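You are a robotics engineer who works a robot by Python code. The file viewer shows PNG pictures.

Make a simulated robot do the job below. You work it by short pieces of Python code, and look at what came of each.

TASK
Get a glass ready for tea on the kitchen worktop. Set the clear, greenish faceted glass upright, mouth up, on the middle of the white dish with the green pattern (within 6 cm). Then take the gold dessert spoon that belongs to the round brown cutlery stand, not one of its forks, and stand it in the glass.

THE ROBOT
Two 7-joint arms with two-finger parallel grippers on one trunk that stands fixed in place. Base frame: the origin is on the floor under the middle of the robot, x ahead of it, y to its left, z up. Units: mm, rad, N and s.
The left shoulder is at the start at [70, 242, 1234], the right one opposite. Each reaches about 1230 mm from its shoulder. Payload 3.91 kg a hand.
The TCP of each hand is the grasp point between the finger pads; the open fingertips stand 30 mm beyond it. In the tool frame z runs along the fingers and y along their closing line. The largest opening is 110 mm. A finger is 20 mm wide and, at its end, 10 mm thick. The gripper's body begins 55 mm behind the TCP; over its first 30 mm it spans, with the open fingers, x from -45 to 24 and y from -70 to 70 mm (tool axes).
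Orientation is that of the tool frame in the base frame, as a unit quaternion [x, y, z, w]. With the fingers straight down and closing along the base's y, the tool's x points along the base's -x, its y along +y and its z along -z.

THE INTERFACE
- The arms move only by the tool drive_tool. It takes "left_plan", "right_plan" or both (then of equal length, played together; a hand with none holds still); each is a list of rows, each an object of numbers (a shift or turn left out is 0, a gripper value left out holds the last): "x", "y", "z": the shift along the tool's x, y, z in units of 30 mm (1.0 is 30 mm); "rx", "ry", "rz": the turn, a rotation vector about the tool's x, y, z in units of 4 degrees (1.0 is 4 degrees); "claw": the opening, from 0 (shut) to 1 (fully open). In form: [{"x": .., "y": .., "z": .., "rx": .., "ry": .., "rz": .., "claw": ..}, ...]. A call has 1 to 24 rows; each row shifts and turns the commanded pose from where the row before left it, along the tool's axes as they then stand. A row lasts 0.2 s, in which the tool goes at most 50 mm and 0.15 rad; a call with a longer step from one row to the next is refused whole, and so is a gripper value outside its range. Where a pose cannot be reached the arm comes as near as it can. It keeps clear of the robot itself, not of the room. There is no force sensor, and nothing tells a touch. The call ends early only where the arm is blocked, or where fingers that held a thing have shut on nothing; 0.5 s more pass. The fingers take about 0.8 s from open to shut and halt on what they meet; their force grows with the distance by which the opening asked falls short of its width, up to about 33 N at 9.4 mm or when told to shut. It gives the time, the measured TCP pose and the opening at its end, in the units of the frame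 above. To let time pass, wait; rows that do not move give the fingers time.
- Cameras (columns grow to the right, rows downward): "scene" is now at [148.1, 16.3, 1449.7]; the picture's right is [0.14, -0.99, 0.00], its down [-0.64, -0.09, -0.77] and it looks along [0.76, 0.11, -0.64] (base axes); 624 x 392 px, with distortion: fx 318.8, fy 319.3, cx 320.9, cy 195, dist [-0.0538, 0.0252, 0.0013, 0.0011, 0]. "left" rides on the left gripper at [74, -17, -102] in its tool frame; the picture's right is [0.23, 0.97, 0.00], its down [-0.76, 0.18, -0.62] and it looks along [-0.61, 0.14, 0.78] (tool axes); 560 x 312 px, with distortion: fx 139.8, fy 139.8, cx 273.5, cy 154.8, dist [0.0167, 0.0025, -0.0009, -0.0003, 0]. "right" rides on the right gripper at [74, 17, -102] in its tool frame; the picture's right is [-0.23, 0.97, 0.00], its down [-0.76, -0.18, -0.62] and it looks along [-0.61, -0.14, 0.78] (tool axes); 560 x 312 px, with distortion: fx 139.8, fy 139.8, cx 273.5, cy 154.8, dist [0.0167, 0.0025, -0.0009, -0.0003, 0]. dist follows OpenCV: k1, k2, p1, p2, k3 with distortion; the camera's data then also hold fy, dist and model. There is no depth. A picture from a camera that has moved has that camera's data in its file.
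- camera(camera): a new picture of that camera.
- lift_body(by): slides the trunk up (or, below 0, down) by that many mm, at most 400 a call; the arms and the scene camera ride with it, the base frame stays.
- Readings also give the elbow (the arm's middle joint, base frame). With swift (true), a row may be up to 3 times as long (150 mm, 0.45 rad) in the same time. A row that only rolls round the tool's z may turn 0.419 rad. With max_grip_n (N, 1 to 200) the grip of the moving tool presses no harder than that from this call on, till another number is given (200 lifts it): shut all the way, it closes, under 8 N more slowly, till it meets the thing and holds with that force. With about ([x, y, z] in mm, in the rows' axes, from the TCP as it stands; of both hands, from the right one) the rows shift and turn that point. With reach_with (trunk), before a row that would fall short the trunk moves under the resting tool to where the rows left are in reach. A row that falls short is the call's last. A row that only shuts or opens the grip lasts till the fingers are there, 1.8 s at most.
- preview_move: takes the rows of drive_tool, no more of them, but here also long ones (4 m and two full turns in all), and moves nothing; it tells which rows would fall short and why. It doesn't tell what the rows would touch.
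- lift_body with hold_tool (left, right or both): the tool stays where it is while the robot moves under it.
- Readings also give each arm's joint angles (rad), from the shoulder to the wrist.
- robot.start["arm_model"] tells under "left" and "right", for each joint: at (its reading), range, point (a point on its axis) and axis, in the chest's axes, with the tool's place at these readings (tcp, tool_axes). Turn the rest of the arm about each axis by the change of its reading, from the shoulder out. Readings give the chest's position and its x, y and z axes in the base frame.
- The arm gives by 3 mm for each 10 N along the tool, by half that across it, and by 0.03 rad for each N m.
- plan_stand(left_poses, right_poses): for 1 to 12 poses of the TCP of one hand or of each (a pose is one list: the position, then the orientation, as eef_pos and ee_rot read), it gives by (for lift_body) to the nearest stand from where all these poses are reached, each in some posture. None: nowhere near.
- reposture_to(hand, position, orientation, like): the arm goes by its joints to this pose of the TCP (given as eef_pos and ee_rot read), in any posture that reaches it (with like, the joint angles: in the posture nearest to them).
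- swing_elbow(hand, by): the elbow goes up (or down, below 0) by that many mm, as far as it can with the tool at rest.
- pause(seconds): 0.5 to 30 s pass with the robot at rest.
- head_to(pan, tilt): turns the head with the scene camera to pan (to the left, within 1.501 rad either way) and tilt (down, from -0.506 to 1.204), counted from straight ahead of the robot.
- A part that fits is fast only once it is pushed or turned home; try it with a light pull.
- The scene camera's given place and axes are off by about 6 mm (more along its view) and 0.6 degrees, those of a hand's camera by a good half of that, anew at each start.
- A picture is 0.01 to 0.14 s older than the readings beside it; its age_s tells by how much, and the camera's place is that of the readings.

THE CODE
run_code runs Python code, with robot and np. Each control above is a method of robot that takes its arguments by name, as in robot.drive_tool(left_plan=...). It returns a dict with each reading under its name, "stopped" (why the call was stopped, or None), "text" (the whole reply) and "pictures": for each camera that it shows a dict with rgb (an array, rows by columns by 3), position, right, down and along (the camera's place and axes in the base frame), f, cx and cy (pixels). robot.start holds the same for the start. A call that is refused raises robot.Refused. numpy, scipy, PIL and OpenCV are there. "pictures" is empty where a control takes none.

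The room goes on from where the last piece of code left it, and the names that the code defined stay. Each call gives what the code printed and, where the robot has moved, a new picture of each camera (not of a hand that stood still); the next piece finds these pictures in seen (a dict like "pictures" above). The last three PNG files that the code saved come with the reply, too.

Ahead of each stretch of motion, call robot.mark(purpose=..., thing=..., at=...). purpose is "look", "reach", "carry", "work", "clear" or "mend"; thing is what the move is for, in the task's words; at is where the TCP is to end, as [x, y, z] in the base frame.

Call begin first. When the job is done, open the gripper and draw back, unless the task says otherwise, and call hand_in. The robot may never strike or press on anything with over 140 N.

Request:
begin()

```text
The code runs in /workdir/runs/start0.
clock: 0.0
left_eef_pos: [553.8, 552.6, 1341.7]
left_ee_rot: [0.0, 1.0, 0.0, 0.001]
left_width: 109.4
left_joint angles: [0.096, 1.983, 0.22, 1.963, 2.072, -1.684, 0.449]
left_elbow: [85.4, 737.2, 1461.1]
right_eef_pos: [538.6, -73.8, 1356.4]
right_ee_rot: [0.001, 1.0, -0.001, 0.0]
right_width: 109.7
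right_joint angles: [2.393, 0.681, -1.82, 2.105, -0.892, 1.518, -1.817]
right_elbow: [381.3, -552.1, 1550.2]
trunk travel left (down, up): [-679.0, 261.0]
chest position: [7.0, 3.4, 1234.0]
chest axes: [[1.0, 0.0, -0.0063], [0.0, 1.0, -0.0025], [0.0063, 0.0025, 1.0]]
head pan, tilt: [0.143, 0.691]
at 0 s; pictures: scene, right, left
```

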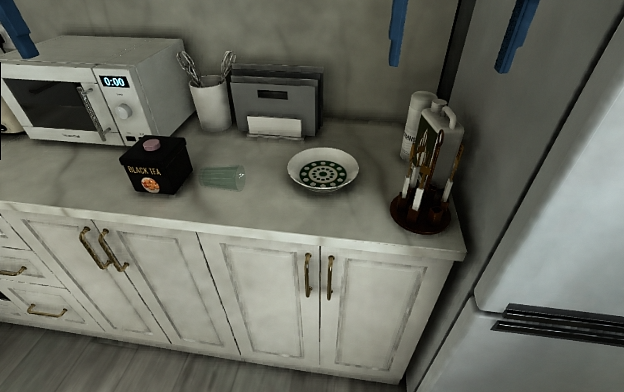

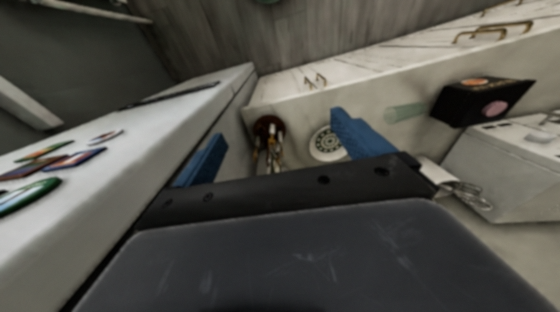

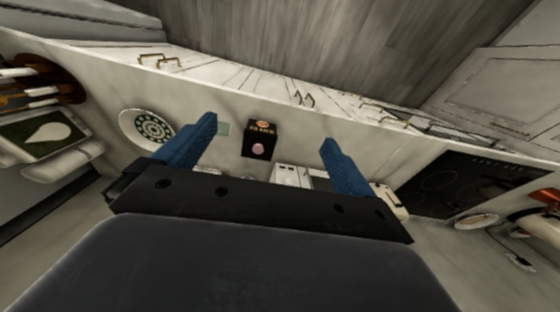

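```python
import cv2, json
from PIL import Image
st=robot.start
print(st.keys())
print(st['text'])
print(json.dumps(st['arm_model'],default=str)[:4000])
P=st['pictures']
for k,v in P.items():
    print(k,{a:b for a,b in v.items() if a!='rgb'})
def crop(pic,x0,y0,x1,y1,s,name):
    im=pic['rgb'][y0:y1,x0:x1]
    im=cv2.resize(im,None,fx=s,fy=s,interpolation=cv2.INTER_CUBIC)
    Image.fromarray(im).save(name)
crop(P['scene'],100,100,380,230,4,'a.png')
crop(P['scene'],360,80,490,250,6,'b.png')
crop(P['right'],220,70,450,190,5,'c.png')
```

```text
dict_keys(['stopped', 'text', 'clock', 'left_eef_pos', 'left_ee_rot', 'left_width', 'left_joint angles', 'left_elbow', 'right_eef_pos', 'right_ee_rot', 'right_width', 'right_joint angles', 'right_elbow', 'trunk travel left (down, up)', 'chest position', 'chest axes', 'head pan, tilt', 'pictures', 'arm_model'])
clock: 0.0
left_eef_pos: [553.8, 552.6, 1341.7]
left_ee_rot: [0.0, 1.0, 0.0, 0.001]
left_width: 109.4
left_joint angles: [0.096, 1.983, 0.22, 1.963, 2.072, -1.684, 0.449]
left_elbow: [85.4, 737.2, 1461.1]
right_eef_pos: [538.6, -73.8, 1356.4]
right_ee_rot: [0.001, 1.0, -0.001, 0.0]
right_width: 109.7
right_joint angles: [2.393, 0.681, -1.82, 2.105, -0.892, 1.518, -1.817]
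right_elbow: [381.3, -552.1, 1550.2]
trunk travel left (down, up): [-679.0, 261.0]
chest position: [7.0, 3.4, 1234.0]
chest axes: [[1.0, 0.0, -0.0063], [0.0, 1.0, -0.0025], [0.0063, 0.0025, 1.0]]
head pan, tilt: [0.143, 0.691]
{"left": {"at": [0.09529, 1.98287, 0.21974, 1.96437, 2.07118, -1.68337, 0.44942], "range": [[-1.15192, 2.96706], [-0.40143, 2.56563], [-2.56563, 2.56563], [0.03491, 2.51327], [-2.86234, 2.86234], [-2.00713, 2.00713], [-3.00197, 3.00197]], "point": [[62.2, 152.8, 1.5], [62.2, 239.4, 1.7], [55.6, 387.9, 66.7], [75.5, 731.2, 229.4], [230.3, 692.2, 266.8], [533.7, 545.5, 307.9], [534.3, 545.7, 252.9]], "axis": [[0.0, -1.0, -0.0025], [0.9948, -0.0002, 0.1015], [0.0407, -0.9153, -0.4007], [0.3076, 0.393, -0.8666], [-0.8936, 0.4323, -0.1212], [-0.4345, -0.9006, -0.0091], [-0.0119, -0.0043, 0.9999]], "slides": [false, false, false, false, false, false, false], "tcp": [535.9, 546.3, 117.9], "tool_axes": [[-0.9999, 0.0002, -0.0119], [0.0001, 1.0, 0.0043], [0.0119, 0.0043, -0.9999]]}, "right": {"at": [2.39302, 0.6812, -1.8209, 2.10469, -0.89204, 1.51809, -1.81671], "range": [[-1.15192, 2.96706], [-0.40143, 2.56563], [-2.56563, 2.56563], [0.03491, 2.51327], [-2.86234, 2.86234], [-2.00713, 2.00713], [-3.00197, 3.00197]], "point": [[62.2, -159.0, 0.7], [62.2, -245.6, 0.5], [147.4, -348.0, 93.1], [368.2, -559.0, 319.8], [435.3, -410.3, 336.1], [518.4, -81.5, 320.5], [519.1, -81.3, 265.5]], "axis": [[0.0, -1.0, -0.0025], [0.7369, 0.0017, -0.676], [0.5251, -0.6312, 0.5709], [-0.6087, 0.1903, 0.7703], [0.2448, 0.9685, -0.0458], [-0.9696, 0.2445, -0.0115], [0.0128, 0.0039, -0.9999]], "slides": [false, false, false, false, false, false, false], "tcp": [520.9, -80.8, 130.5], "tool_axes": [[-0.9999, 0.001, -0.0128], [0.001, 1.0, 0.0039], [0.0128, 0.0039, -0.9999]]}}
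scene {'position': array([ 148.1,   16.3, 1449.7]), 'right': array([ 0.1419, -0.9899,  0.0016]), 'down': array([-0.6363, -0.0924, -0.7659]), 'along': array([ 0.7583,  0.1077, -0.6429]), 'f': 318.8, 'cx': 320.9, 'cy': 195.0, 'fy': 319.3, 'dist': array([-0.0538,  0.0252,  0.0013,  0.0011,  0.    ]), 'model': 'radial', 'age_s': 0.114}
right {'position': array([ 463.1,  -56.4, 1458.5]), 'right': array([ 0.2287,  0.9735, -0.0026]), 'down': array([ 0.7619, -0.1774,  0.6228]), 'along': array([ 0.6059, -0.1444, -0.7823]), 'f': 139.8, 'cx': 273.5, 'cy': 154.8, 'fy': 139.8, 'dist': array([ 0.0167,  0.0025, -0.0009, -0.0003,  0.    ]), 'model': 'radial', 'age_s': 0.121}
left {'position': array([ 479.8,  535.5, 1441.8]), 'right': array([-0.2264,  0.9741, -0.0014]), 'down': array([0.761 , 0.1778, 0.6239]), 'along': array([ 0.6079,  0.1402, -0.7815]), 'f': 139.8, 'cx': 273.5, 'cy': 154.8, 'fy': 139.8, 'dist': array([ 0.0167,  0.0025, -0.0009, -0.0003,  0.    ]), 'model': 'radial', 'age_s': 0.121}
at 0 s; pictures: a.png, b.png, c.png
```

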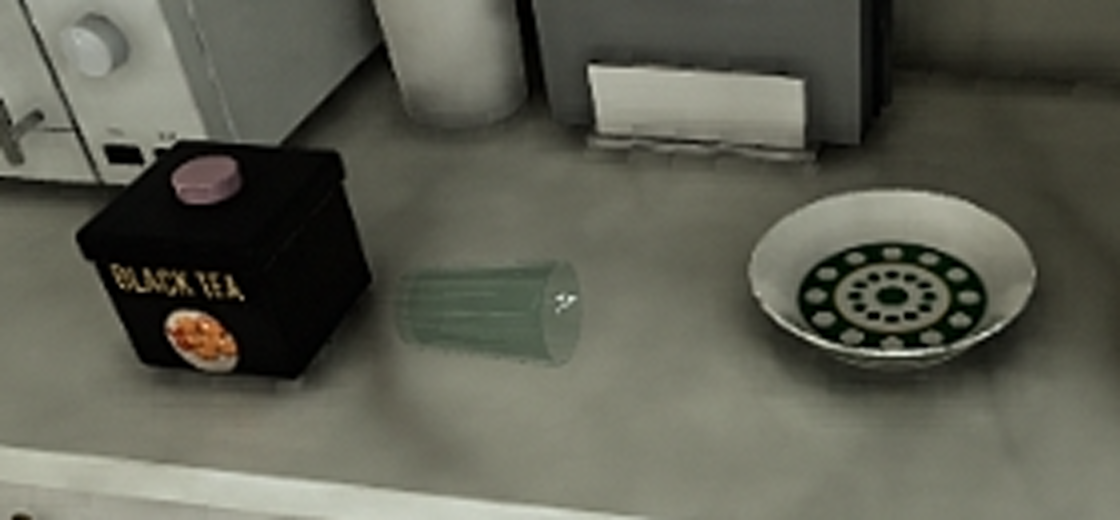

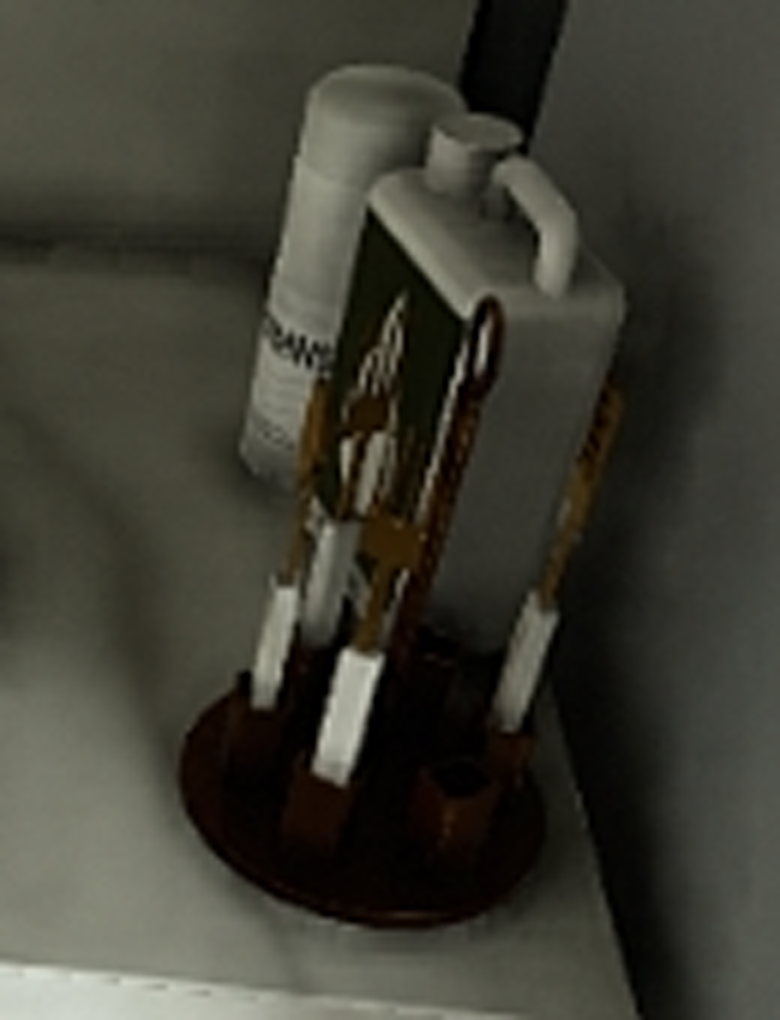

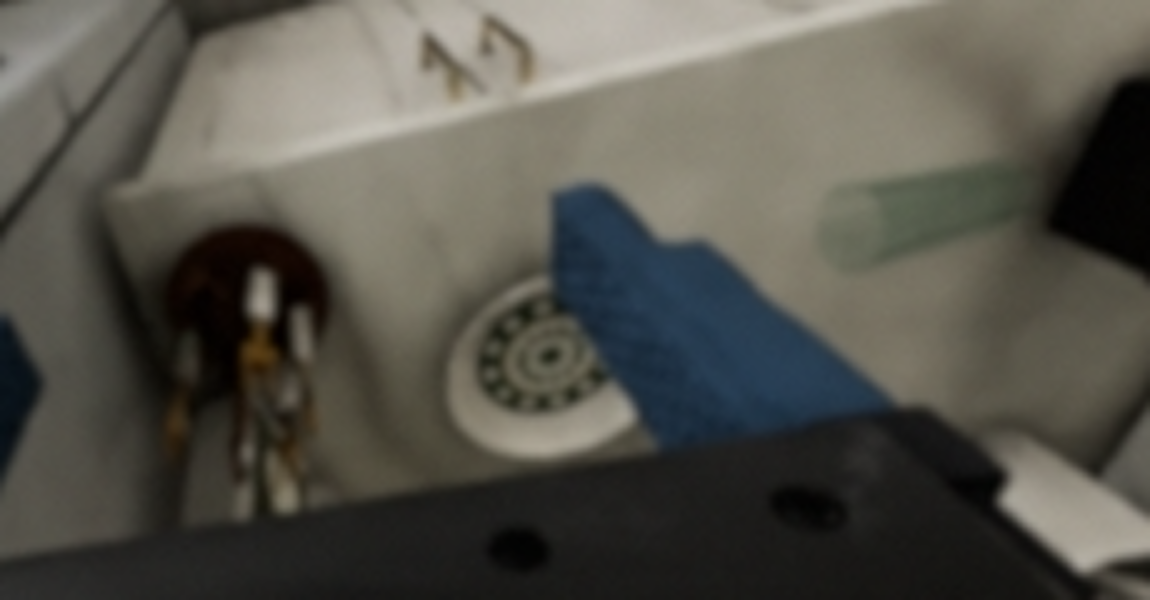

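```python
from scipy.spatial.transform import Rotation as Rot
def cam(name,n=1):
    ps=[robot.camera(camera=name)['pictures'][name] for _ in range(n)]
    p=dict(ps[-1]); p['rgbf']=np.mean([q['rgb'].astype(float) for q in ps],0); p['rgb']=p['rgbf'].round().astype(np.uint8)
    return p
def K(p): return np.array([[p['f'],0,p['cx']],[0,p.get('fy',p['f']),p['cy']],[0,0,1.]])
def RM(p): return np.array([p['right'],p['down'],p['along']]).T
def ray(p,u,v):
    q=cv2.undistortPointsIter(np.array([[[u,v]]],float),K(p),np.array(p['dist']),None,None,(3,100,1e-9))[0,0]
    d=RM(p)@np.array([q[0],q[1],1]); return np.array(p['position'],float),d/np.linalg.norm(d)
def proj(p,X):
    X=np.atleast_2d(np.array(X,float)); c=(X-p['position'])@RM(p)
    return cv2.projectPoints(c,np.zeros(3),np.zeros(3),K(p),np.array(p['dist']))[0][:,0]
def onz(p,u,v,z):
    o,d=ray(p,u,v); return o+d*(z-o[2])/d[2]
def tri(*obs):
    A=np.zeros((3,3));b=np.zeros(3);rs=[]
    for p,u,v in obs:
        o,d=ray(p,u,v);M=np.eye(3)-np.outer(d,d);A+=M;b+=M@o;rs.append((o,M))
    X=np.linalg.solve(A,b); return X.round(1),[round(float(np.linalg.norm(M@(X-o))),1) for o,M in rs]
def crop(pic,x0,y0,x1,y1,s,name,gam=1.0,pts=None,grid=True):
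    im=pic.get('rgbf',pic['rgb']).astype(np.float32)[y0:y1,x0:x1]
    im=cv2.resize(im,None,fx=s,fy=s,interpolation=cv2.INTER_CUBIC)
    im=(255*(np.clip(im,0,255)/255)**gam).astype(np.uint8).copy()
    if grid:
        g=10 if s>=5 else 20
        for x in range((x0//g+1)*g,x1,g):
            X=int((x-x0+.5)*s); cv2.line(im,(X,0),(X,8),(255,255,0),1); cv2.putText(im,str(x),(X-12,20),0,.38,(255,255,0),1)
        for y in range((y0//g+1)*g,y1,g):
            Y=int((y-y0+.5)*s); cv2.line(im,(0,Y),(8,Y),(255,255,0),1); cv2.putText(im,str(y),(10,Y+4),0,.38,(255,255,0),1)
    if pts is not None:
        for u,v in proj(pic,pts):
            cv2.circle(im,(int((u-x0+.5)*s),int((v-y0+.5)*s)),1,(255,0,0),-1)
    Image.fromarray(im).save(name)
S0=cam('scene',8);R0=cam('right',8);L0=cam('left',8)
crop(S0,380,115,475,240,9,'a.png',0.6)
crop(L0,0,40,290,200,4,'b.png',0.7)
crop(R0,240,100,310,185,11,'c.png',0.6)
print('dish',tri((S0,322.8,173.6),(R0,329.3,140.8),(L0,153.5,129.5)))
print('corner',tri((S0,465,251),(R0,243,108)))
```

```text
dish (array([868.6, 113.2, 915.2]), [2.4, 5.3, 3.1])
corner (array([ 623.7, -219.9,  929.5]), [4.7, 4.7])
at 0 s; pictures: a.png, b.png, c.png
```

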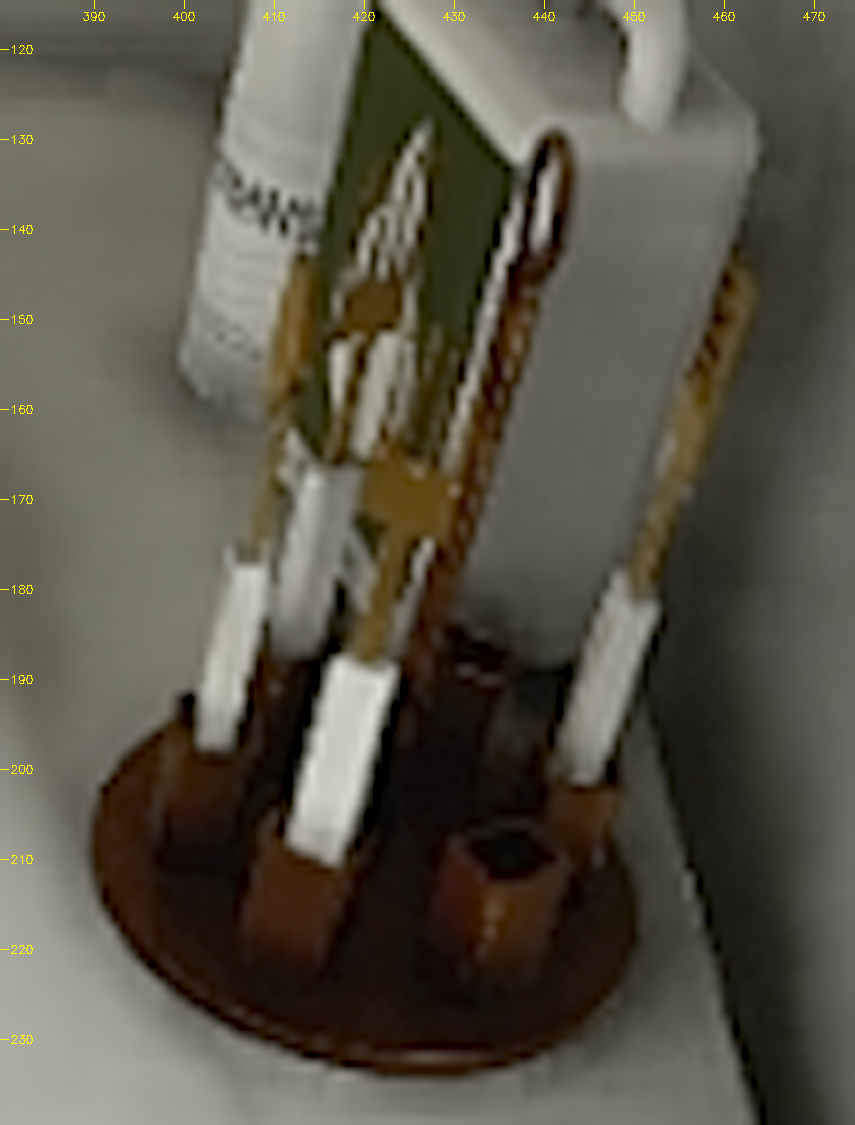

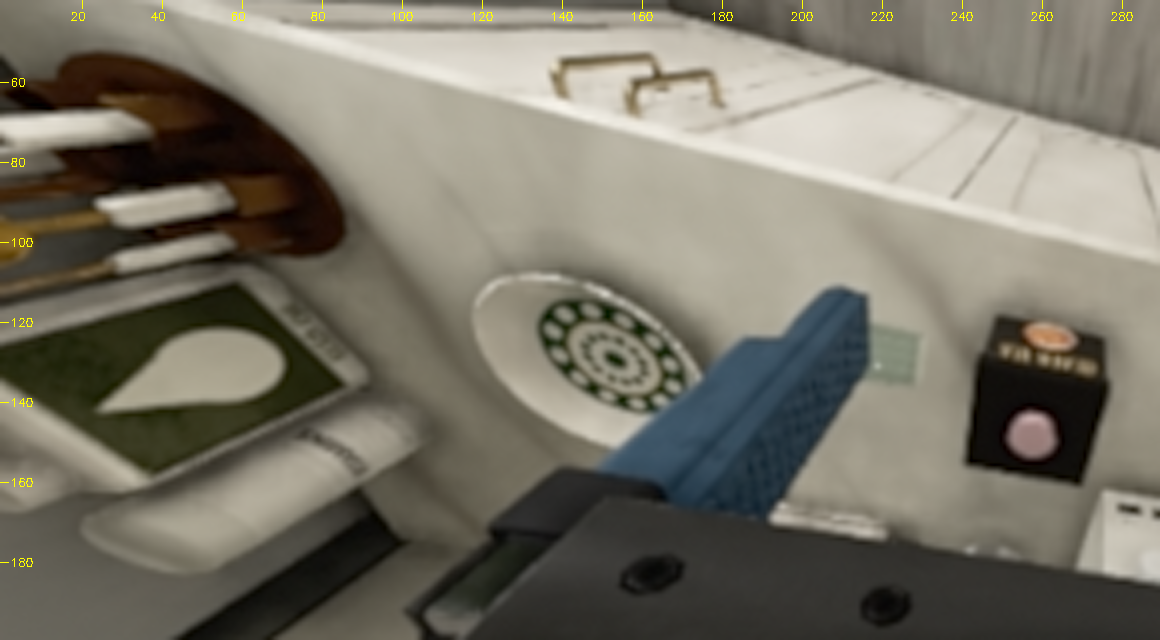

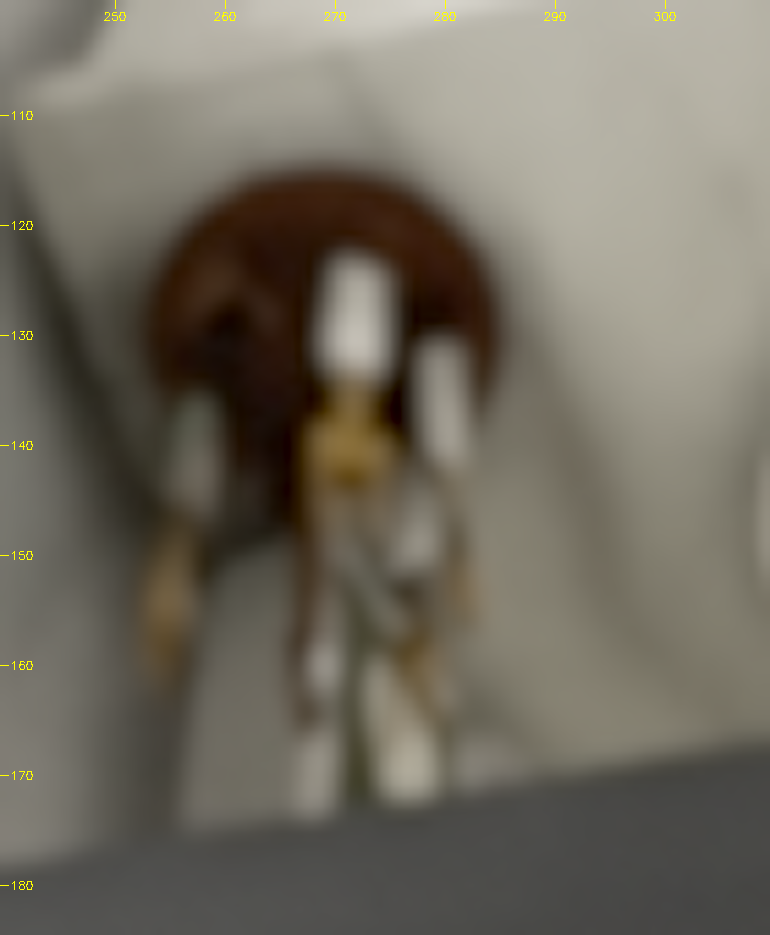

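```python
crop(S0,180,135,370,205,6,'a.png',0.9)
crop(R0,370,70,500,140,9,'b.png',0.9)
crop(L0,190,105,290,170,11,'c.png',0.9)
```

```text
at 0 s; pictures: a.png, b.png, c.png
```

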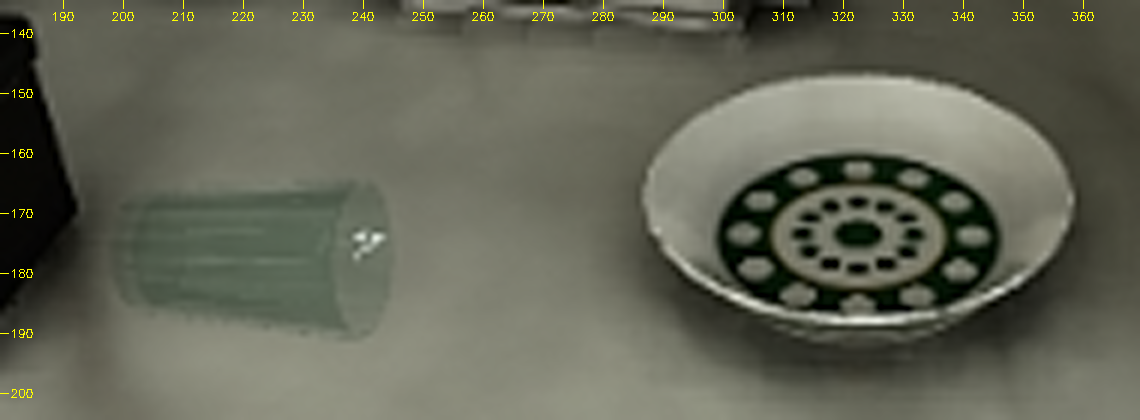

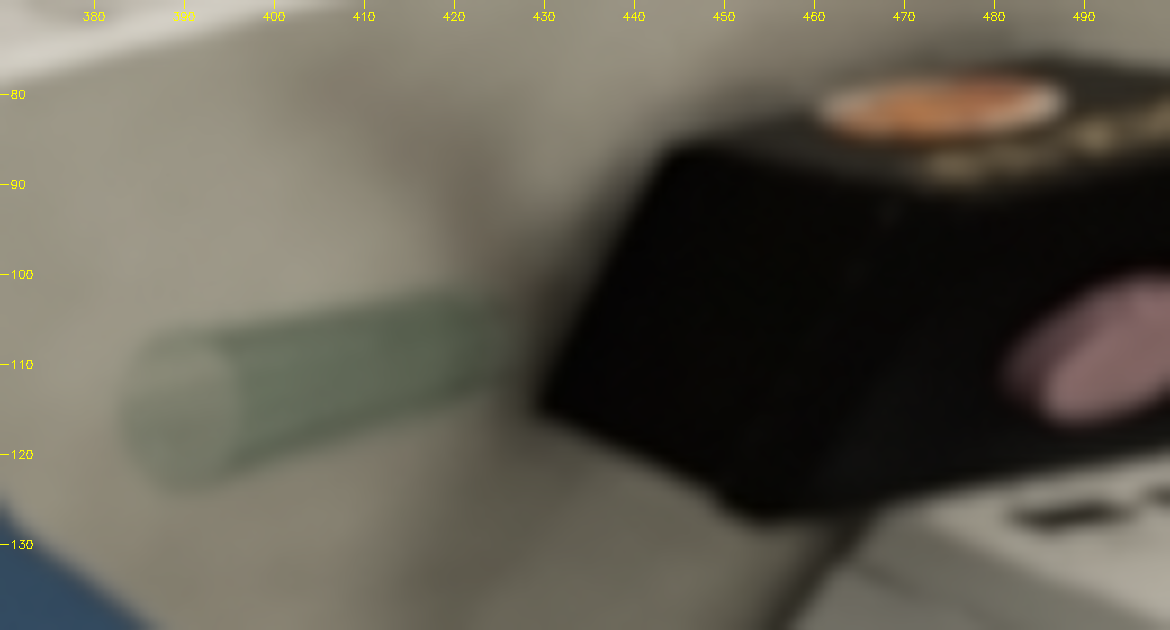

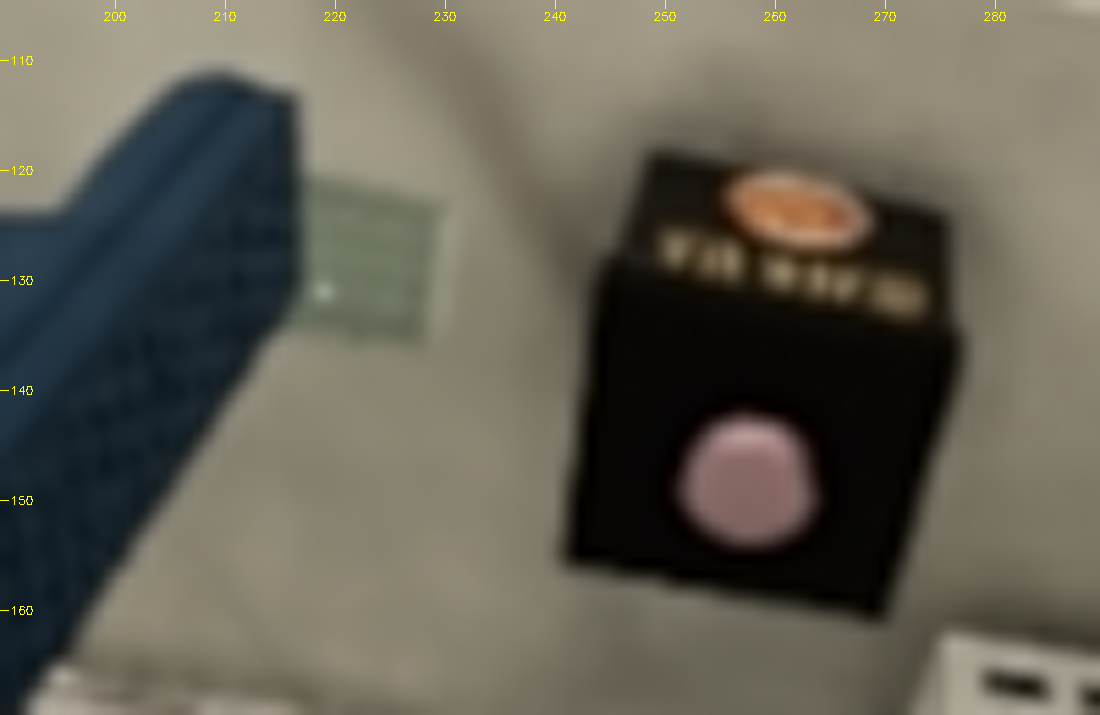

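```python
crop(S0,0,0,624,392,2,'a.png',0.7)
crop(R0,200,0,560,240,3,'b.png',0.8)
crop(L0,0,0,420,240,3,'c.png',0.8)
```

```text
at 0 s; pictures: a.png, b.png, c.png
```

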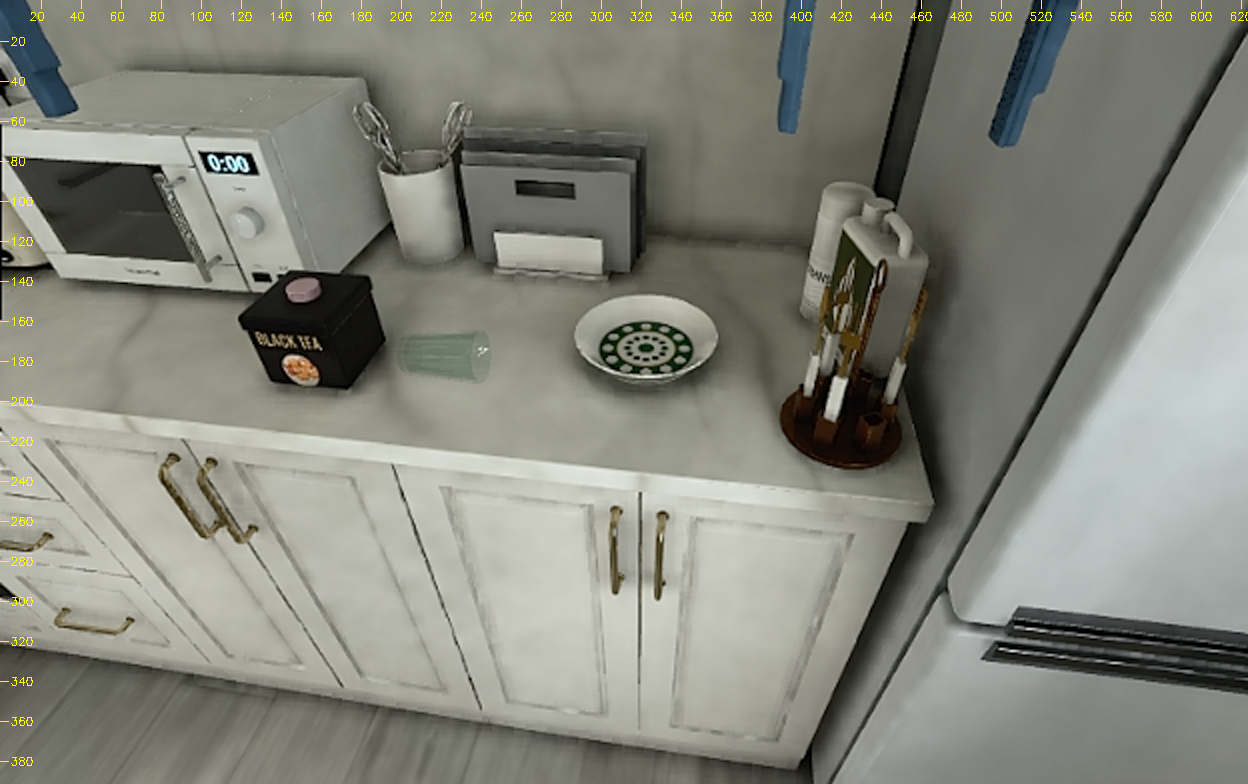

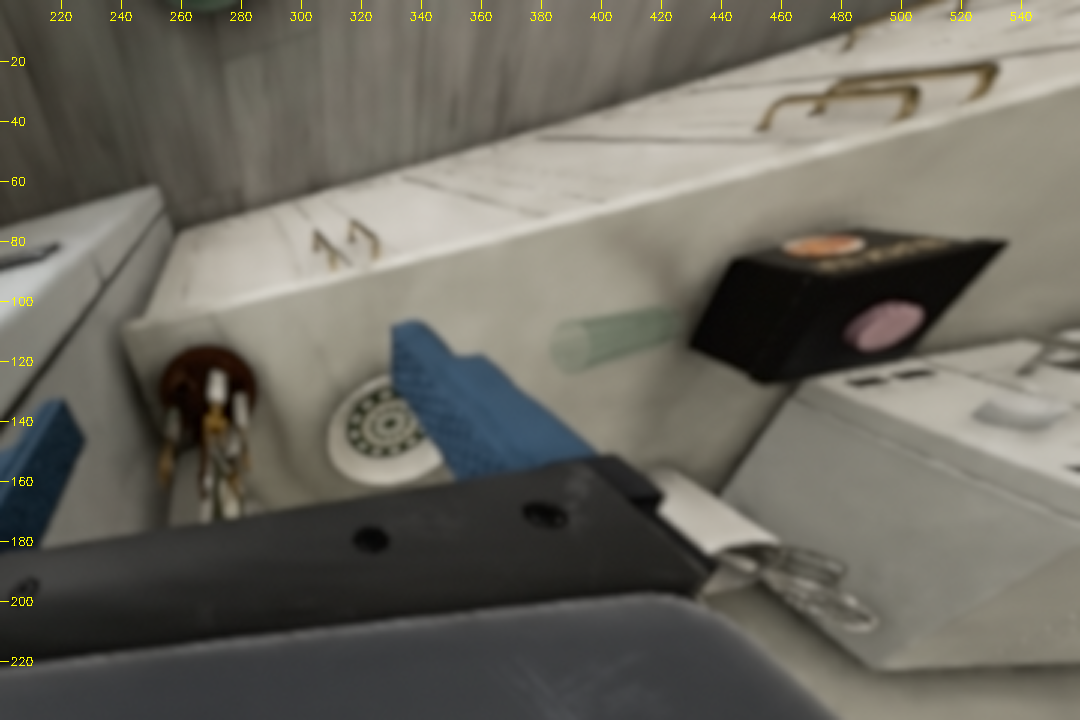

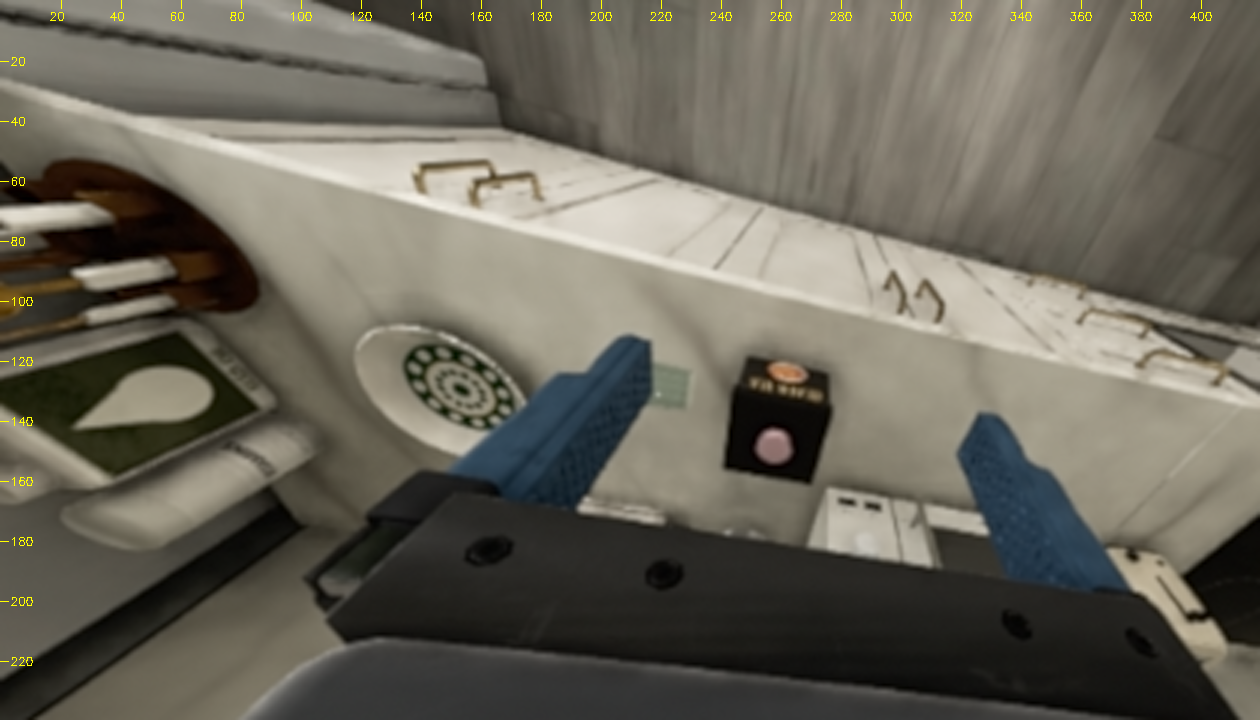

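```python
from scipy.optimize import least_squares
PIC={'S0':('scene',S0),'R0':('right',R0),'L0':('left',L0)}
F={'dish':{'S0':(322.6,173.4),'R0':(329.4,140.7),'L0':(153.4,129.3)},
'knob':{'S0':(151.3,143.3),'R0':(496,108.7),'L0':(257.6,149.3)},
'stick':{'S0':(150,184.5),'R0':(474.3,81.4),'L0':(262,123.6)},
'boxFR':{'S0':(174,194),'R0':(444,85.5),'L0':(248.6,118)},
'boxRR':{'S0':(192.5,169.5),'R0':(428.7,115)},
'btn':{'S0':(130.5,138.3),'R0':(504,124.3),'L0':(290.3,168.3)},
'sp_top':{'S0':(407.3,177),'R0':(280.5,142),'L0':(24.5,92.5)},
'sp_bot':{'S0':(403.5,197),'R0':(279.5,131),'L0':(56,87.5)},
'floor':{'S0':(399,385),'R0':(258.5,76),'L0':(168,42)},
'corner':{'S0':(466,251),'R0':(242,108)},
'mouth':{'S0':(239.7,177.7),'R0':(389.5,115.2)},
'gbase':{'S0':(202,176.3),'R0':(422,107.5),'L0':(229,129.5)},
'rearfork_top':{'S0':(416,166),'R0':(277.5,151.5),'L0':(29,105)},
'frontfork_top':{'S0':(420.3,187.5),'R0':(271.7,134.3)},
'rightfork_top':{'S0':(450.5,180),'R0':(257,146.5)},
'ringtop':{'S0':(441,129),'R0':(267,166)},
}
SIG={'scene':(np.array([4,4,7.]),0.008),'left':(np.array([2.3,2.3,4.]),0.0045),'right':(np.array([2.3,2.3,4.]),0.0045)}
CN=['scene','left','right']
def corr(p,c):
    q=dict(p);M=RM(p);q['position']=np.array(p['position'])+M@c[:3]
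    M2=M@Rot.from_rotvec(c[3:]).as_matrix();q['right'],q['down'],q['along']=M2.T;return q
def ba(F,extra=None,verbose=True):
    names=list(F)
    X0=np.array([tri(*[(PIC[k][1],*uv) for k,uv in F[n].items()])[0] for n in names])
    def res(x):
        C={n:x[6*i:6*i+6] for i,n in enumerate(CN)};X=x[18:].reshape(-1,3);r=[]
        PP={k:corr(p,C[c]) for k,(c,p) in PIC.items()}
        for n,Xn in zip(names,X):
            for k,uv in F[n].items(): r+=list((proj(PP[k],Xn)[0]-uv)/0.6)
        for n in CN: r+=list(C[n][:3]/SIG[n][0])+list(C[n][3:]/SIG[n][1])
        if extra: r+=extra(dict(zip(names,X)),PP)
        return np.array(r)
    s=least_squares(res,np.r_[np.zeros(18),X0.ravel()],loss='soft_l1',f_scale=1.5,x_scale=np.r_[np.tile([1,1,1,.002,.002,.002],3),np.ones(X0.size)])
    C={n:s.x[6*i:6*i+6] for i,n in enumerate(CN)};X=dict(zip(names,s.x[18:].reshape(-1,3)))
    PP={k:corr(p,C[c]) for k,(c,p) in PIC.items()}
    if verbose:
        for n in CN: print(n,C[n][:3].round(1),np.degrees(C[n][3:]).round(2))
        for n in names: print(n,X[n].round(1),{k:tuple((proj(PP[k],X[n])[0]-uv).round(1).tolist()) for k,uv in F[n].items()})
    return C,X,PP
def ex(X,PP):
    return [(X['boxFR'][2]-X['boxRR'][2])/2,(X['boxFR'][2]-X['corner'][2])/5,X['floor'][2]/10]
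C,X,PP=ba(F,ex)
print(proj(PP['S0'],[[538.6,-73.8+60,1326.4],[538.6,-73.8-60,1326.4],[553.8,552.6-60,1311.7]]))
```

```text
scene [-1.7  1.9 -1. ] [-0.28  0.22  0.17]
left [ 0.9 -0.8 -0.7] [ 0.11  0.57 -0.03]
right [-0.8  1.6  2.8] [-0.24 -0.16  0.2 ]
dish [877.7 112.9 903.4] {'S0': (0.1, 0.3), 'R0': (0.3, 0.2), 'L0': (-0.1, 0.2)}
knob [ 787.3  552.  1024.3] {'S0': (-0.5, -0.2), 'R0': (-0.2, 0.2), 'L0': (-0.1, -0.4)}
stick [728.6 552.8 933.2] {'S0': (0.1, 0.0), 'R0': (0.1, 0.0), 'L0': (0.1, -0.0)}
boxFR [731.  495.3 905.7] {'S0': (-0.3, -0.2), 'R0': (-0.1, -0.0), 'L0': (-0.3, -0.0)}
boxRR [842.  493.7 906. ] {'S0': (-0.1, 0.1), 'R0': (-0.0, 0.1)}
btn [923.9 731.  946.5] {'S0': (0.1, -0.0), 'R0': (0.1, 0.0), 'L0': (0.1, -0.1)}
sp_top [ 758.2 -101.5 1006.2] {'S0': (0.4, -0.8), 'R0': (0.0, -1.0), 'L0': (0.2, -0.2)}
sp_bot [ 759.9 -102.6  939.3] {'S0': (-0.2, 0.6), 'R0': (0.3, 1.7), 'L0': (-0.2, -0.0)}
floor [ 670.7 -243.4    9.5] {'S0': (1.1, -0.1), 'R0': (0.8, -0.1), 'L0': (1.8, -0.3)}
corner [ 634.  -235.7  908.1] {'S0': (-0.5, 0.1), 'R0': (-1.8, 0.4)}
mouth [787.8 324.8 934.2] {'S0': (0.1, 0.1), 'R0': (0.1, 0.1)}
gbase [782.7 429.4 933.8] {'S0': (0.3, -0.4), 'R0': (-0.0, -0.2), 'L0': (0.5, -0.4)}
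rearfork_top [ 803.4 -124.2 1004.7] {'S0': (-0.2, 0.4), 'R0': (-0.2, -0.5), 'L0': (-0.2, 1.1)}
frontfork_top [ 723.4 -127.5 1003.3] {'S0': (0.0, 0.0), 'R0': (0.1, -0.0)}
rightfork_top [ 765.3 -200.8 1000.6] {'S0': (-0.2, -0.0), 'R0': (-0.5, 0.0)}
ringtop [ 760.7 -148.9 1131. ] {'S0': (0.3, 0.1), 'R0': (0.6, -0.0)}
[[392.71081726  63.65252467]
 [497.73693741  69.77187565]
 [ 34.29789814  57.3266039 ]]
at 0 s; pictures: none, as the robot has not moved
```

```python
def circ(c,r,n=np.array([0,0,1.]),N=360):
    n=np.array(n,float);n=n/np.linalg.norm(n);a=np.cross(n,[1,0,0.]);a/=np.linalg.norm(a);b=np.cross(n,a)
    t=np.linspace(0,2*np.pi,N,endpoint=False);return np.array(c)+r*(np.outer(np.cos(t),a)+np.outer(np.sin(t),b))
def dcurve(uv,pts):
    A=uv;B=np.roll(uv,-1,0);out=[]
    for p in np.array(pts,float):
        d=B-A;t=np.clip(((p-A)*d).sum(1)/((d*d).sum(1)+1e-12),0,1);out.append(np.linalg.norm(A+t[:,None]*d-p,axis=1).min())
    return out
def fitcirc(obs,x0,n=(0,0,1)):
    s=least_squares(lambda x:np.concatenate([dcurve(proj(PP[k],circ(x[:3],x[3],n)),pts) for k,pts in obs.items()]),x0)
    return s.x.round(1),np.abs(s.fun).round(1)
print('dish rim',fitcirc({'S0':[(286.7,168),(358.5,168),(323,146.8),(323,188.5),(300,151.7),(345,151.3),(300,184.3),(345,184.3)],'L0':[(117.6,119),(132,107.2),(160,116.5),(174,133),(150,150),(130,139.5)],'R0':[(309.2,147),(328,161.2),(345,155),(326,125.5)]},[878,113,935,95]))
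print('green',fitcirc({'S0':[(299,173),(346.2,174),(322.5,160),(305,164.2),(340,164.2)],'L0':[(133.7,123),(143,113.8),(163,142.5),(140,135.5)],'R0':[(315.3,143),(328,152.3)]},[878,113,910,65]))
print('mouth',fitcirc({'S0':[(239.5,164.8),(244.7,176),(235,178),(239,191)],'R0':[(382.8,115),(396.2,115),(390,105.8),(390,124.4)]},[788,325,934,33],(0.04,-1,0.08)))
print('stand',fitcirc({'S0':[(390,208),(450.3,217),(425,234),(400,225.5),(443,229),(396,197)],'R0':[(269,114.6),(252.8,130),(285,130)],'L0':[(85.5,94),(25,52.7),(55,63.5),(75,103.5)]},[762,-152,908,72]))
for n,uv,z in [('boxlid FR',(163,167),1005),('boxlid RR',(186,137),1005),('edge',(200,222),902),('edge',(400,243),902),('wall',(380,122),902),('mw corner',(124,146),915),('boards',(300,140),902),('boards',(247,138),902),('jug',(412,131),902),('can',(400,155),902)]:
    print(n,onz(PP['S0'],*uv,z).round())
print('oil',tri((PP['S0'],421,113),(PP['L0'],37,158.5)), onz(PP['L0'],91,134,902),onz(PP['L0'],63,105,902))
print('fridge', onz(PP['S0'],406,392,0),onz(PP['R0'],251,62,20), tri((PP['S0'],474,295),(PP['R0'],212,84)))
```

```text
dish rim (array([876.6, 113.5, 930.6, 101.1]), array([0.3, 0. , 0.3, 0.3, 0.1, 0.4, 0.1, 0. , 0.5, 0.4, 0.6, 0.5, 0.4,
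       0.1, 0.2, 0.5, 0.3, 0.4]))
green (array([876.2, 113. , 907.1,  67.3]), array([0. , 0.1, 0.3, 0.1, 0.2, 0.7, 0.2, 0.4, 1. , 0.1, 0.1]))
mouth (array([788.5, 324.3, 932.5,  35.4]), array([0.1, 0.1, 0. , 0. , 0.2, 0.4, 0.3, 0.1]))
stand (array([ 763.1, -151.1,  894.6,   74.5]), array([0. , 0.5, 0.5, 0.5, 0.4, 0.6, 0.1, 0.2, 0.6, 0.1, 0.3, 0.6, 0.6]))
boxlid FR [ 716.  484. 1005.]
boxlid RR [ 859.  494. 1005.]
edge [644. 382. 902.]
edge [644. -95. 902.]
wall [1224.  -52.  902.]
mw corner [925. 768. 915.]
boards [1056.  213.  902.]
boards [1045.  394.  902.]
jug [1173. -164.  902.]
can [1011. -113.  902.]
oil (array([ 960.6, -139.6, 1068.7]), [1.7, 1.7]) [ 963.31662479 -141.25932839  902.        ] [ 845.51722221 -167.66083983  902.        ]
fridge [ 649.99055629 -267.87075912    0.        ] [ 553.73015506 -280.45042206   20.        ] (array([ 528.3, -263.2,  912.5]), [31.8, 31.8])
at 0 s; pictures: none, as the robot has not moved
```

```python
from scipy.spatial.transform import Slerp
from scipy.interpolate import CubicSpline, PchipInterpolator
last=dict(robot.start)
def pose(h='left'): return np.array(last[h+'_eef_pos'],float),Rot.from_quat(last[h+'_ee_rot'])
def unit(v): v=np.array(v,float);return v/np.linalg.norm(v)
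def frame(z,x):
    z=unit(z);x=unit(np.array(x)-z*np.dot(x,z));return Rot.from_matrix(np.array([x,np.cross(z,x),z]).T)
def path(wps,start=None,vmax=42,wmax=0.13,ease=True,nmin=2):
    p0,r0=start or pose()
    ps=np.array([p0]+[w[0] for w in wps],float);rs=Rot.concatenate([r0]+[w[1] for w in wps])
    seg=[max(np.linalg.norm(ps[i+1]-ps[i])/vmax,(rs[i].inv()*rs[i+1]).magnitude()/wmax,1e-3) for i in range(len(wps))]
    t=np.r_[0,np.cumsum(seg)];f=PchipInterpolator(t,ps);g=Slerp(t,rs)
    tt=np.linspace(0,t[-1],600);Pp=f(tt);Rr=g(tt)
    ds=np.maximum(np.linalg.norm(np.diff(Pp,axis=0),axis=1)/vmax,(Rr[:-1].inv()*Rr[1:]).magnitude()/wmax);s=np.r_[0,np.cumsum(ds)]
    n=max(nmin,int(np.ceil(s[-1]+(1 if ease else 0))))
    w=np.ones(n)
    if ease and n>2: w[0]=w[-1]=.5
    tq=np.clip(np.interp(np.cumsum(w)/w.sum()*s[-1],s,tt),0,t[-1])
    return [(f(a),g(a)) for a in tq]
def rows(pl,start=None,claw=None,claw0=None):
    p,r=start or pose();out=[]
    for i,(q,s) in enumerate(pl):
        d=r.inv().apply(q-p)/30;w=np.degrees((r.inv()*s).as_rotvec())/4
        row=dict(zip(['x','y','z','rx','ry','rz'],[round(float(a),4) for a in (*d,*w)]))
        if claw is not None: row['claw']=claw
        out.append(row);p,r=q,s
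    return out
def show(r):
    print('stopped:',r['stopped'],'clock',r['clock'])
    for k in ['left_eef_pos','left_ee_rot','left_width','left_joint angles','left_elbow','chest position']: print(k,r.get(k))
def drive(rw,**kw):
    global last
    r=robot.drive_tool(left_plan=rw,**kw);last={**last,**r};show(r);return r
AM=robot.start['arm_model']['left']
def fk(q,rd=None):
    rd=rd or last
    T=np.eye(4);pts=[]
    for i in range(7):
        p=np.array(AM['point'][i]);pts.append((T@np.r_[p,1])[:3])
        M=np.eye(4);M[:3,:3]=Rot.from_rotvec(unit(AM['axis'][i])*(q[i]-AM['at'][i])).as_matrix();M[:3,3]=p-M[:3,:3]@p;T=T@M
    A=np.array(rd['chest axes']).T;c=np.array(rd['chest position'])
    return c+A@(T@np.r_[AM['tcp'],1])[:3],Rot.from_matrix(A@T[:3,:3]@np.array(AM['tool_axes']).T),np.array([c+A@p for p in pts])
RG=np.array(AM['range'])
def ik(p,r,q0):
    def f(q):
        a,b,_=fk(q);return np.r_[(a-p),300*(r.inv()*b).as_rotvec(),3*(q-q0)]
    s=least_squares(f,np.clip(q0,RG[:,0]+1e-3,RG[:,1]-1e-3),bounds=(RG[:,0],RG[:,1]));return s.x,np.linalg.norm(s.fun[:6])
def sim(pl,q=None,every=4):
    q=np.array(last['left_joint angles']) if q is None else q
    for i,(p,r) in enumerate(pl):
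        q,e=ik(p,r,q)
        if i%every==0 or i==len(pl)-1 or e>1: print(i,p.round(),q.round(2),'err',round(e,1),'elbow',fk(q)[2][3].round(),'wrist',fk(q)[2][5].round())
    return q
gm=np.array([788.3,324.5,933]);gb=np.array([783,430,924.]);u=unit(gm-gb)
def grasp(gb,u,th=30,along=56,back=9):
    n=unit(np.array([0,0,-1.])+u*u[2]);a=n*np.cos(np.radians(th))-u*np.sin(np.radians(th))
    return gb+u*along-a*back,frame(a,u)
pg,rg=grasp(gb,u);print(pg,rg.as_matrix().round(2))
ppre=pg-rg.apply([0,0,1])*85
pl=path([(ppre,rg)]);print(len(pl));q=sim(pl)
pl2=path([(pg,rg)],start=pl[-1]);q=sim(pl2,q)
def side(beta,tilt,up=1):
    b,t=np.radians([beta,tilt]);return frame([np.sin(b)*np.cos(t),-np.cos(b)*np.cos(t),-np.sin(t)],[0,0,up])
for beta in (0,25,45):
    print('beta',beta)
    pl3=path([(pg+[0,0,60],rg),(np.array([875,120,1000.]),side(beta,30))],start=pl2[-1]);q3=sim(pl3,q,8)
    print(robot.preview_move(left_plan=rows([pl[-1],pl2[-1],pl3[2],pl3[-1]]))['text'][:300])
```

```text
[785.99135178 370.45516744 936.90212116] [[ 0.05 -1.   -0.02]
 [-0.9  -0.05  0.42]
 [-0.42  0.   -0.91]]
14
0 [ 563.  544. 1329.] [ 0.03  2.01  0.23  1.96  2.06 -1.62  0.51] err 0.0 elbow [  98.  729. 1473.] wrist [ 560.  542. 1519.]
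4 [ 635.  477. 1228.] [-0.26  2.21  0.26  2.02  1.94 -1.28  1.14] err 0.0 elbow [ 190.  670. 1546.] wrist [ 620.  449. 1416.]
8 [ 707.  410. 1127.] [-0.56  2.48  0.3   1.97  1.88 -1.08  1.82] err 0.0 elbow [ 332.  564. 1583.] wrist [ 693.  354. 1309.]
12 [ 779.  343. 1026.] [-0.93  2.57  0.56  1.78  1.75 -1.25  2.46] err 0.0 elbow [ 460.  521. 1487.] wrist [ 780.  264. 1200.]
13 [ 788.  334. 1014.] [-0.99  2.57  0.6   1.75  1.73 -1.29  2.53] err 0.0 elbow [ 474.  520. 1466.] wrist [ 792.  254. 1186.]
0 [ 788.  340. 1001.] [-1.    2.56  0.6   1.75  1.72 -1.27  2.54] err 0.0 elbow [ 476.  522. 1460.] wrist [ 792.  260. 1173.]
3 [786. 370. 937.] [-1.07  2.54  0.56  1.73  1.65 -1.2   2.55] err 0.0 elbow [ 487.  532. 1425.] wrist [ 790.  290. 1109.]
beta 0
0 [786. 370. 958.] [-1.04  2.54  0.56  1.73  1.67 -1.22  2.54] err 0.0 elbow [ 479.  535. 1436.] wrist [ 790.  290. 1130.]
8 [ 821.  273. 1000.] [-1.15  2.34  0.82  1.64  2.33 -0.88  2.  ] err 0.0 elbow [ 440.  613. 1372.] wrist [ 821.  359. 1169.]
11 [ 855.  178. 1000.] [-1.15  2.45  0.75  1.61  2.86 -0.7   1.64] err 30.1 elbow [ 477.  566. 1387.] wrist [ 837.  313. 1148.]
12 [ 868.  140. 1000.] [-1.15  2.47  0.79  1.64  2.86 -0.63  1.68] err 68.0 elbow [ 482.  557. 1390.] wrist [ 831.  282. 1159.]
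13 [ 875.  120. 1000.] [-1.15  2.49  0.8   1.65  2.86 -0.6   1.71] err 86.7 elbow [ 486.  551. 1392.] wrist [ 828.  265. 1164.]
left hand would fall short: row 4 (row 4: joint 1, 5 at its end (1 is at the shoulder); short by 59.0 mm and 0.314 rad; another posture of the arm reaches the last pose; with reach_with the robot looks for a place from which the rows are in reach)
beta 25
0 [786. 370. 957.] [-1.05  2.54  0.56  1.73  1.67 -1.22  2.54] err 0.0 elbow [ 480.  534. 1436.] wrist [ 790.  290. 1129.]
8 [ 815.  288. 1000.] [-1.15  2.27  0.86  1.75  2.   -0.8   2.44] err 0.0 elbow [ 417.  638. 1366.] wrist [ 783.  355. 1175.]
12 [ 856.  174. 1000.] [-1.15  2.42  0.74  1.71  2.86 -0.33  1.87] err 2.1 elbow [ 466.  581. 1381.] wrist [ 795.  306. 1124.]
13 [ 868.  139. 1000.] [-1.15  2.45  0.76  1.74  2.86 -0.23  1.93] err 32.4 elbow [ 476.  568. 1386.] wrist [ 789.  272. 1131.]
14 [ 875.  120. 1000.] [-1.15  2.47  0.77  1.75  2.86 -0.18  1.97] err 47.3 elbow [ 482.  558. 1389.] wrist [ 786.  253. 1134.]
left hand would fall short: row 4 (row 4: joint 1, 5 at its end (1 is at the shoulder); short by 33.0 mm and 0.175 rad; another posture of the arm reaches the last pose; with reach_with the robot looks for a place from which the rows are in reach)
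beta 45
0 [786. 370. 958.] [-1.04  2.54  0.56  1.73  1.67 -1.22  2.54] err 0.0 elbow [ 479.  535. 1436.] wrist [ 790.  290. 1130.]
8 [ 815.  288. 1000.] [-1.09  2.28  0.79  1.81  1.8  -0.69  2.79] err 0.0 elbow [ 413.  634. 1385.] wrist [ 760.  343. 1173.]
14 [ 875.  120. 1000.] [-1.11  2.57  0.62  1.8   2.43  0.23  2.67] err 0.0 elbow [ 499.  519. 1416.] wrist [ 759.  236. 1095.]
left hand would fall short: row 4 (row 4: joint 2, 7 at its end (1 is at the shoulder); short by 36.0 mm and 0.209 rad; another posture of the arm reaches the last pose; with reach_with the robot looks for a place from which the rows are in reach)
at 0 s; pictures: scene
```

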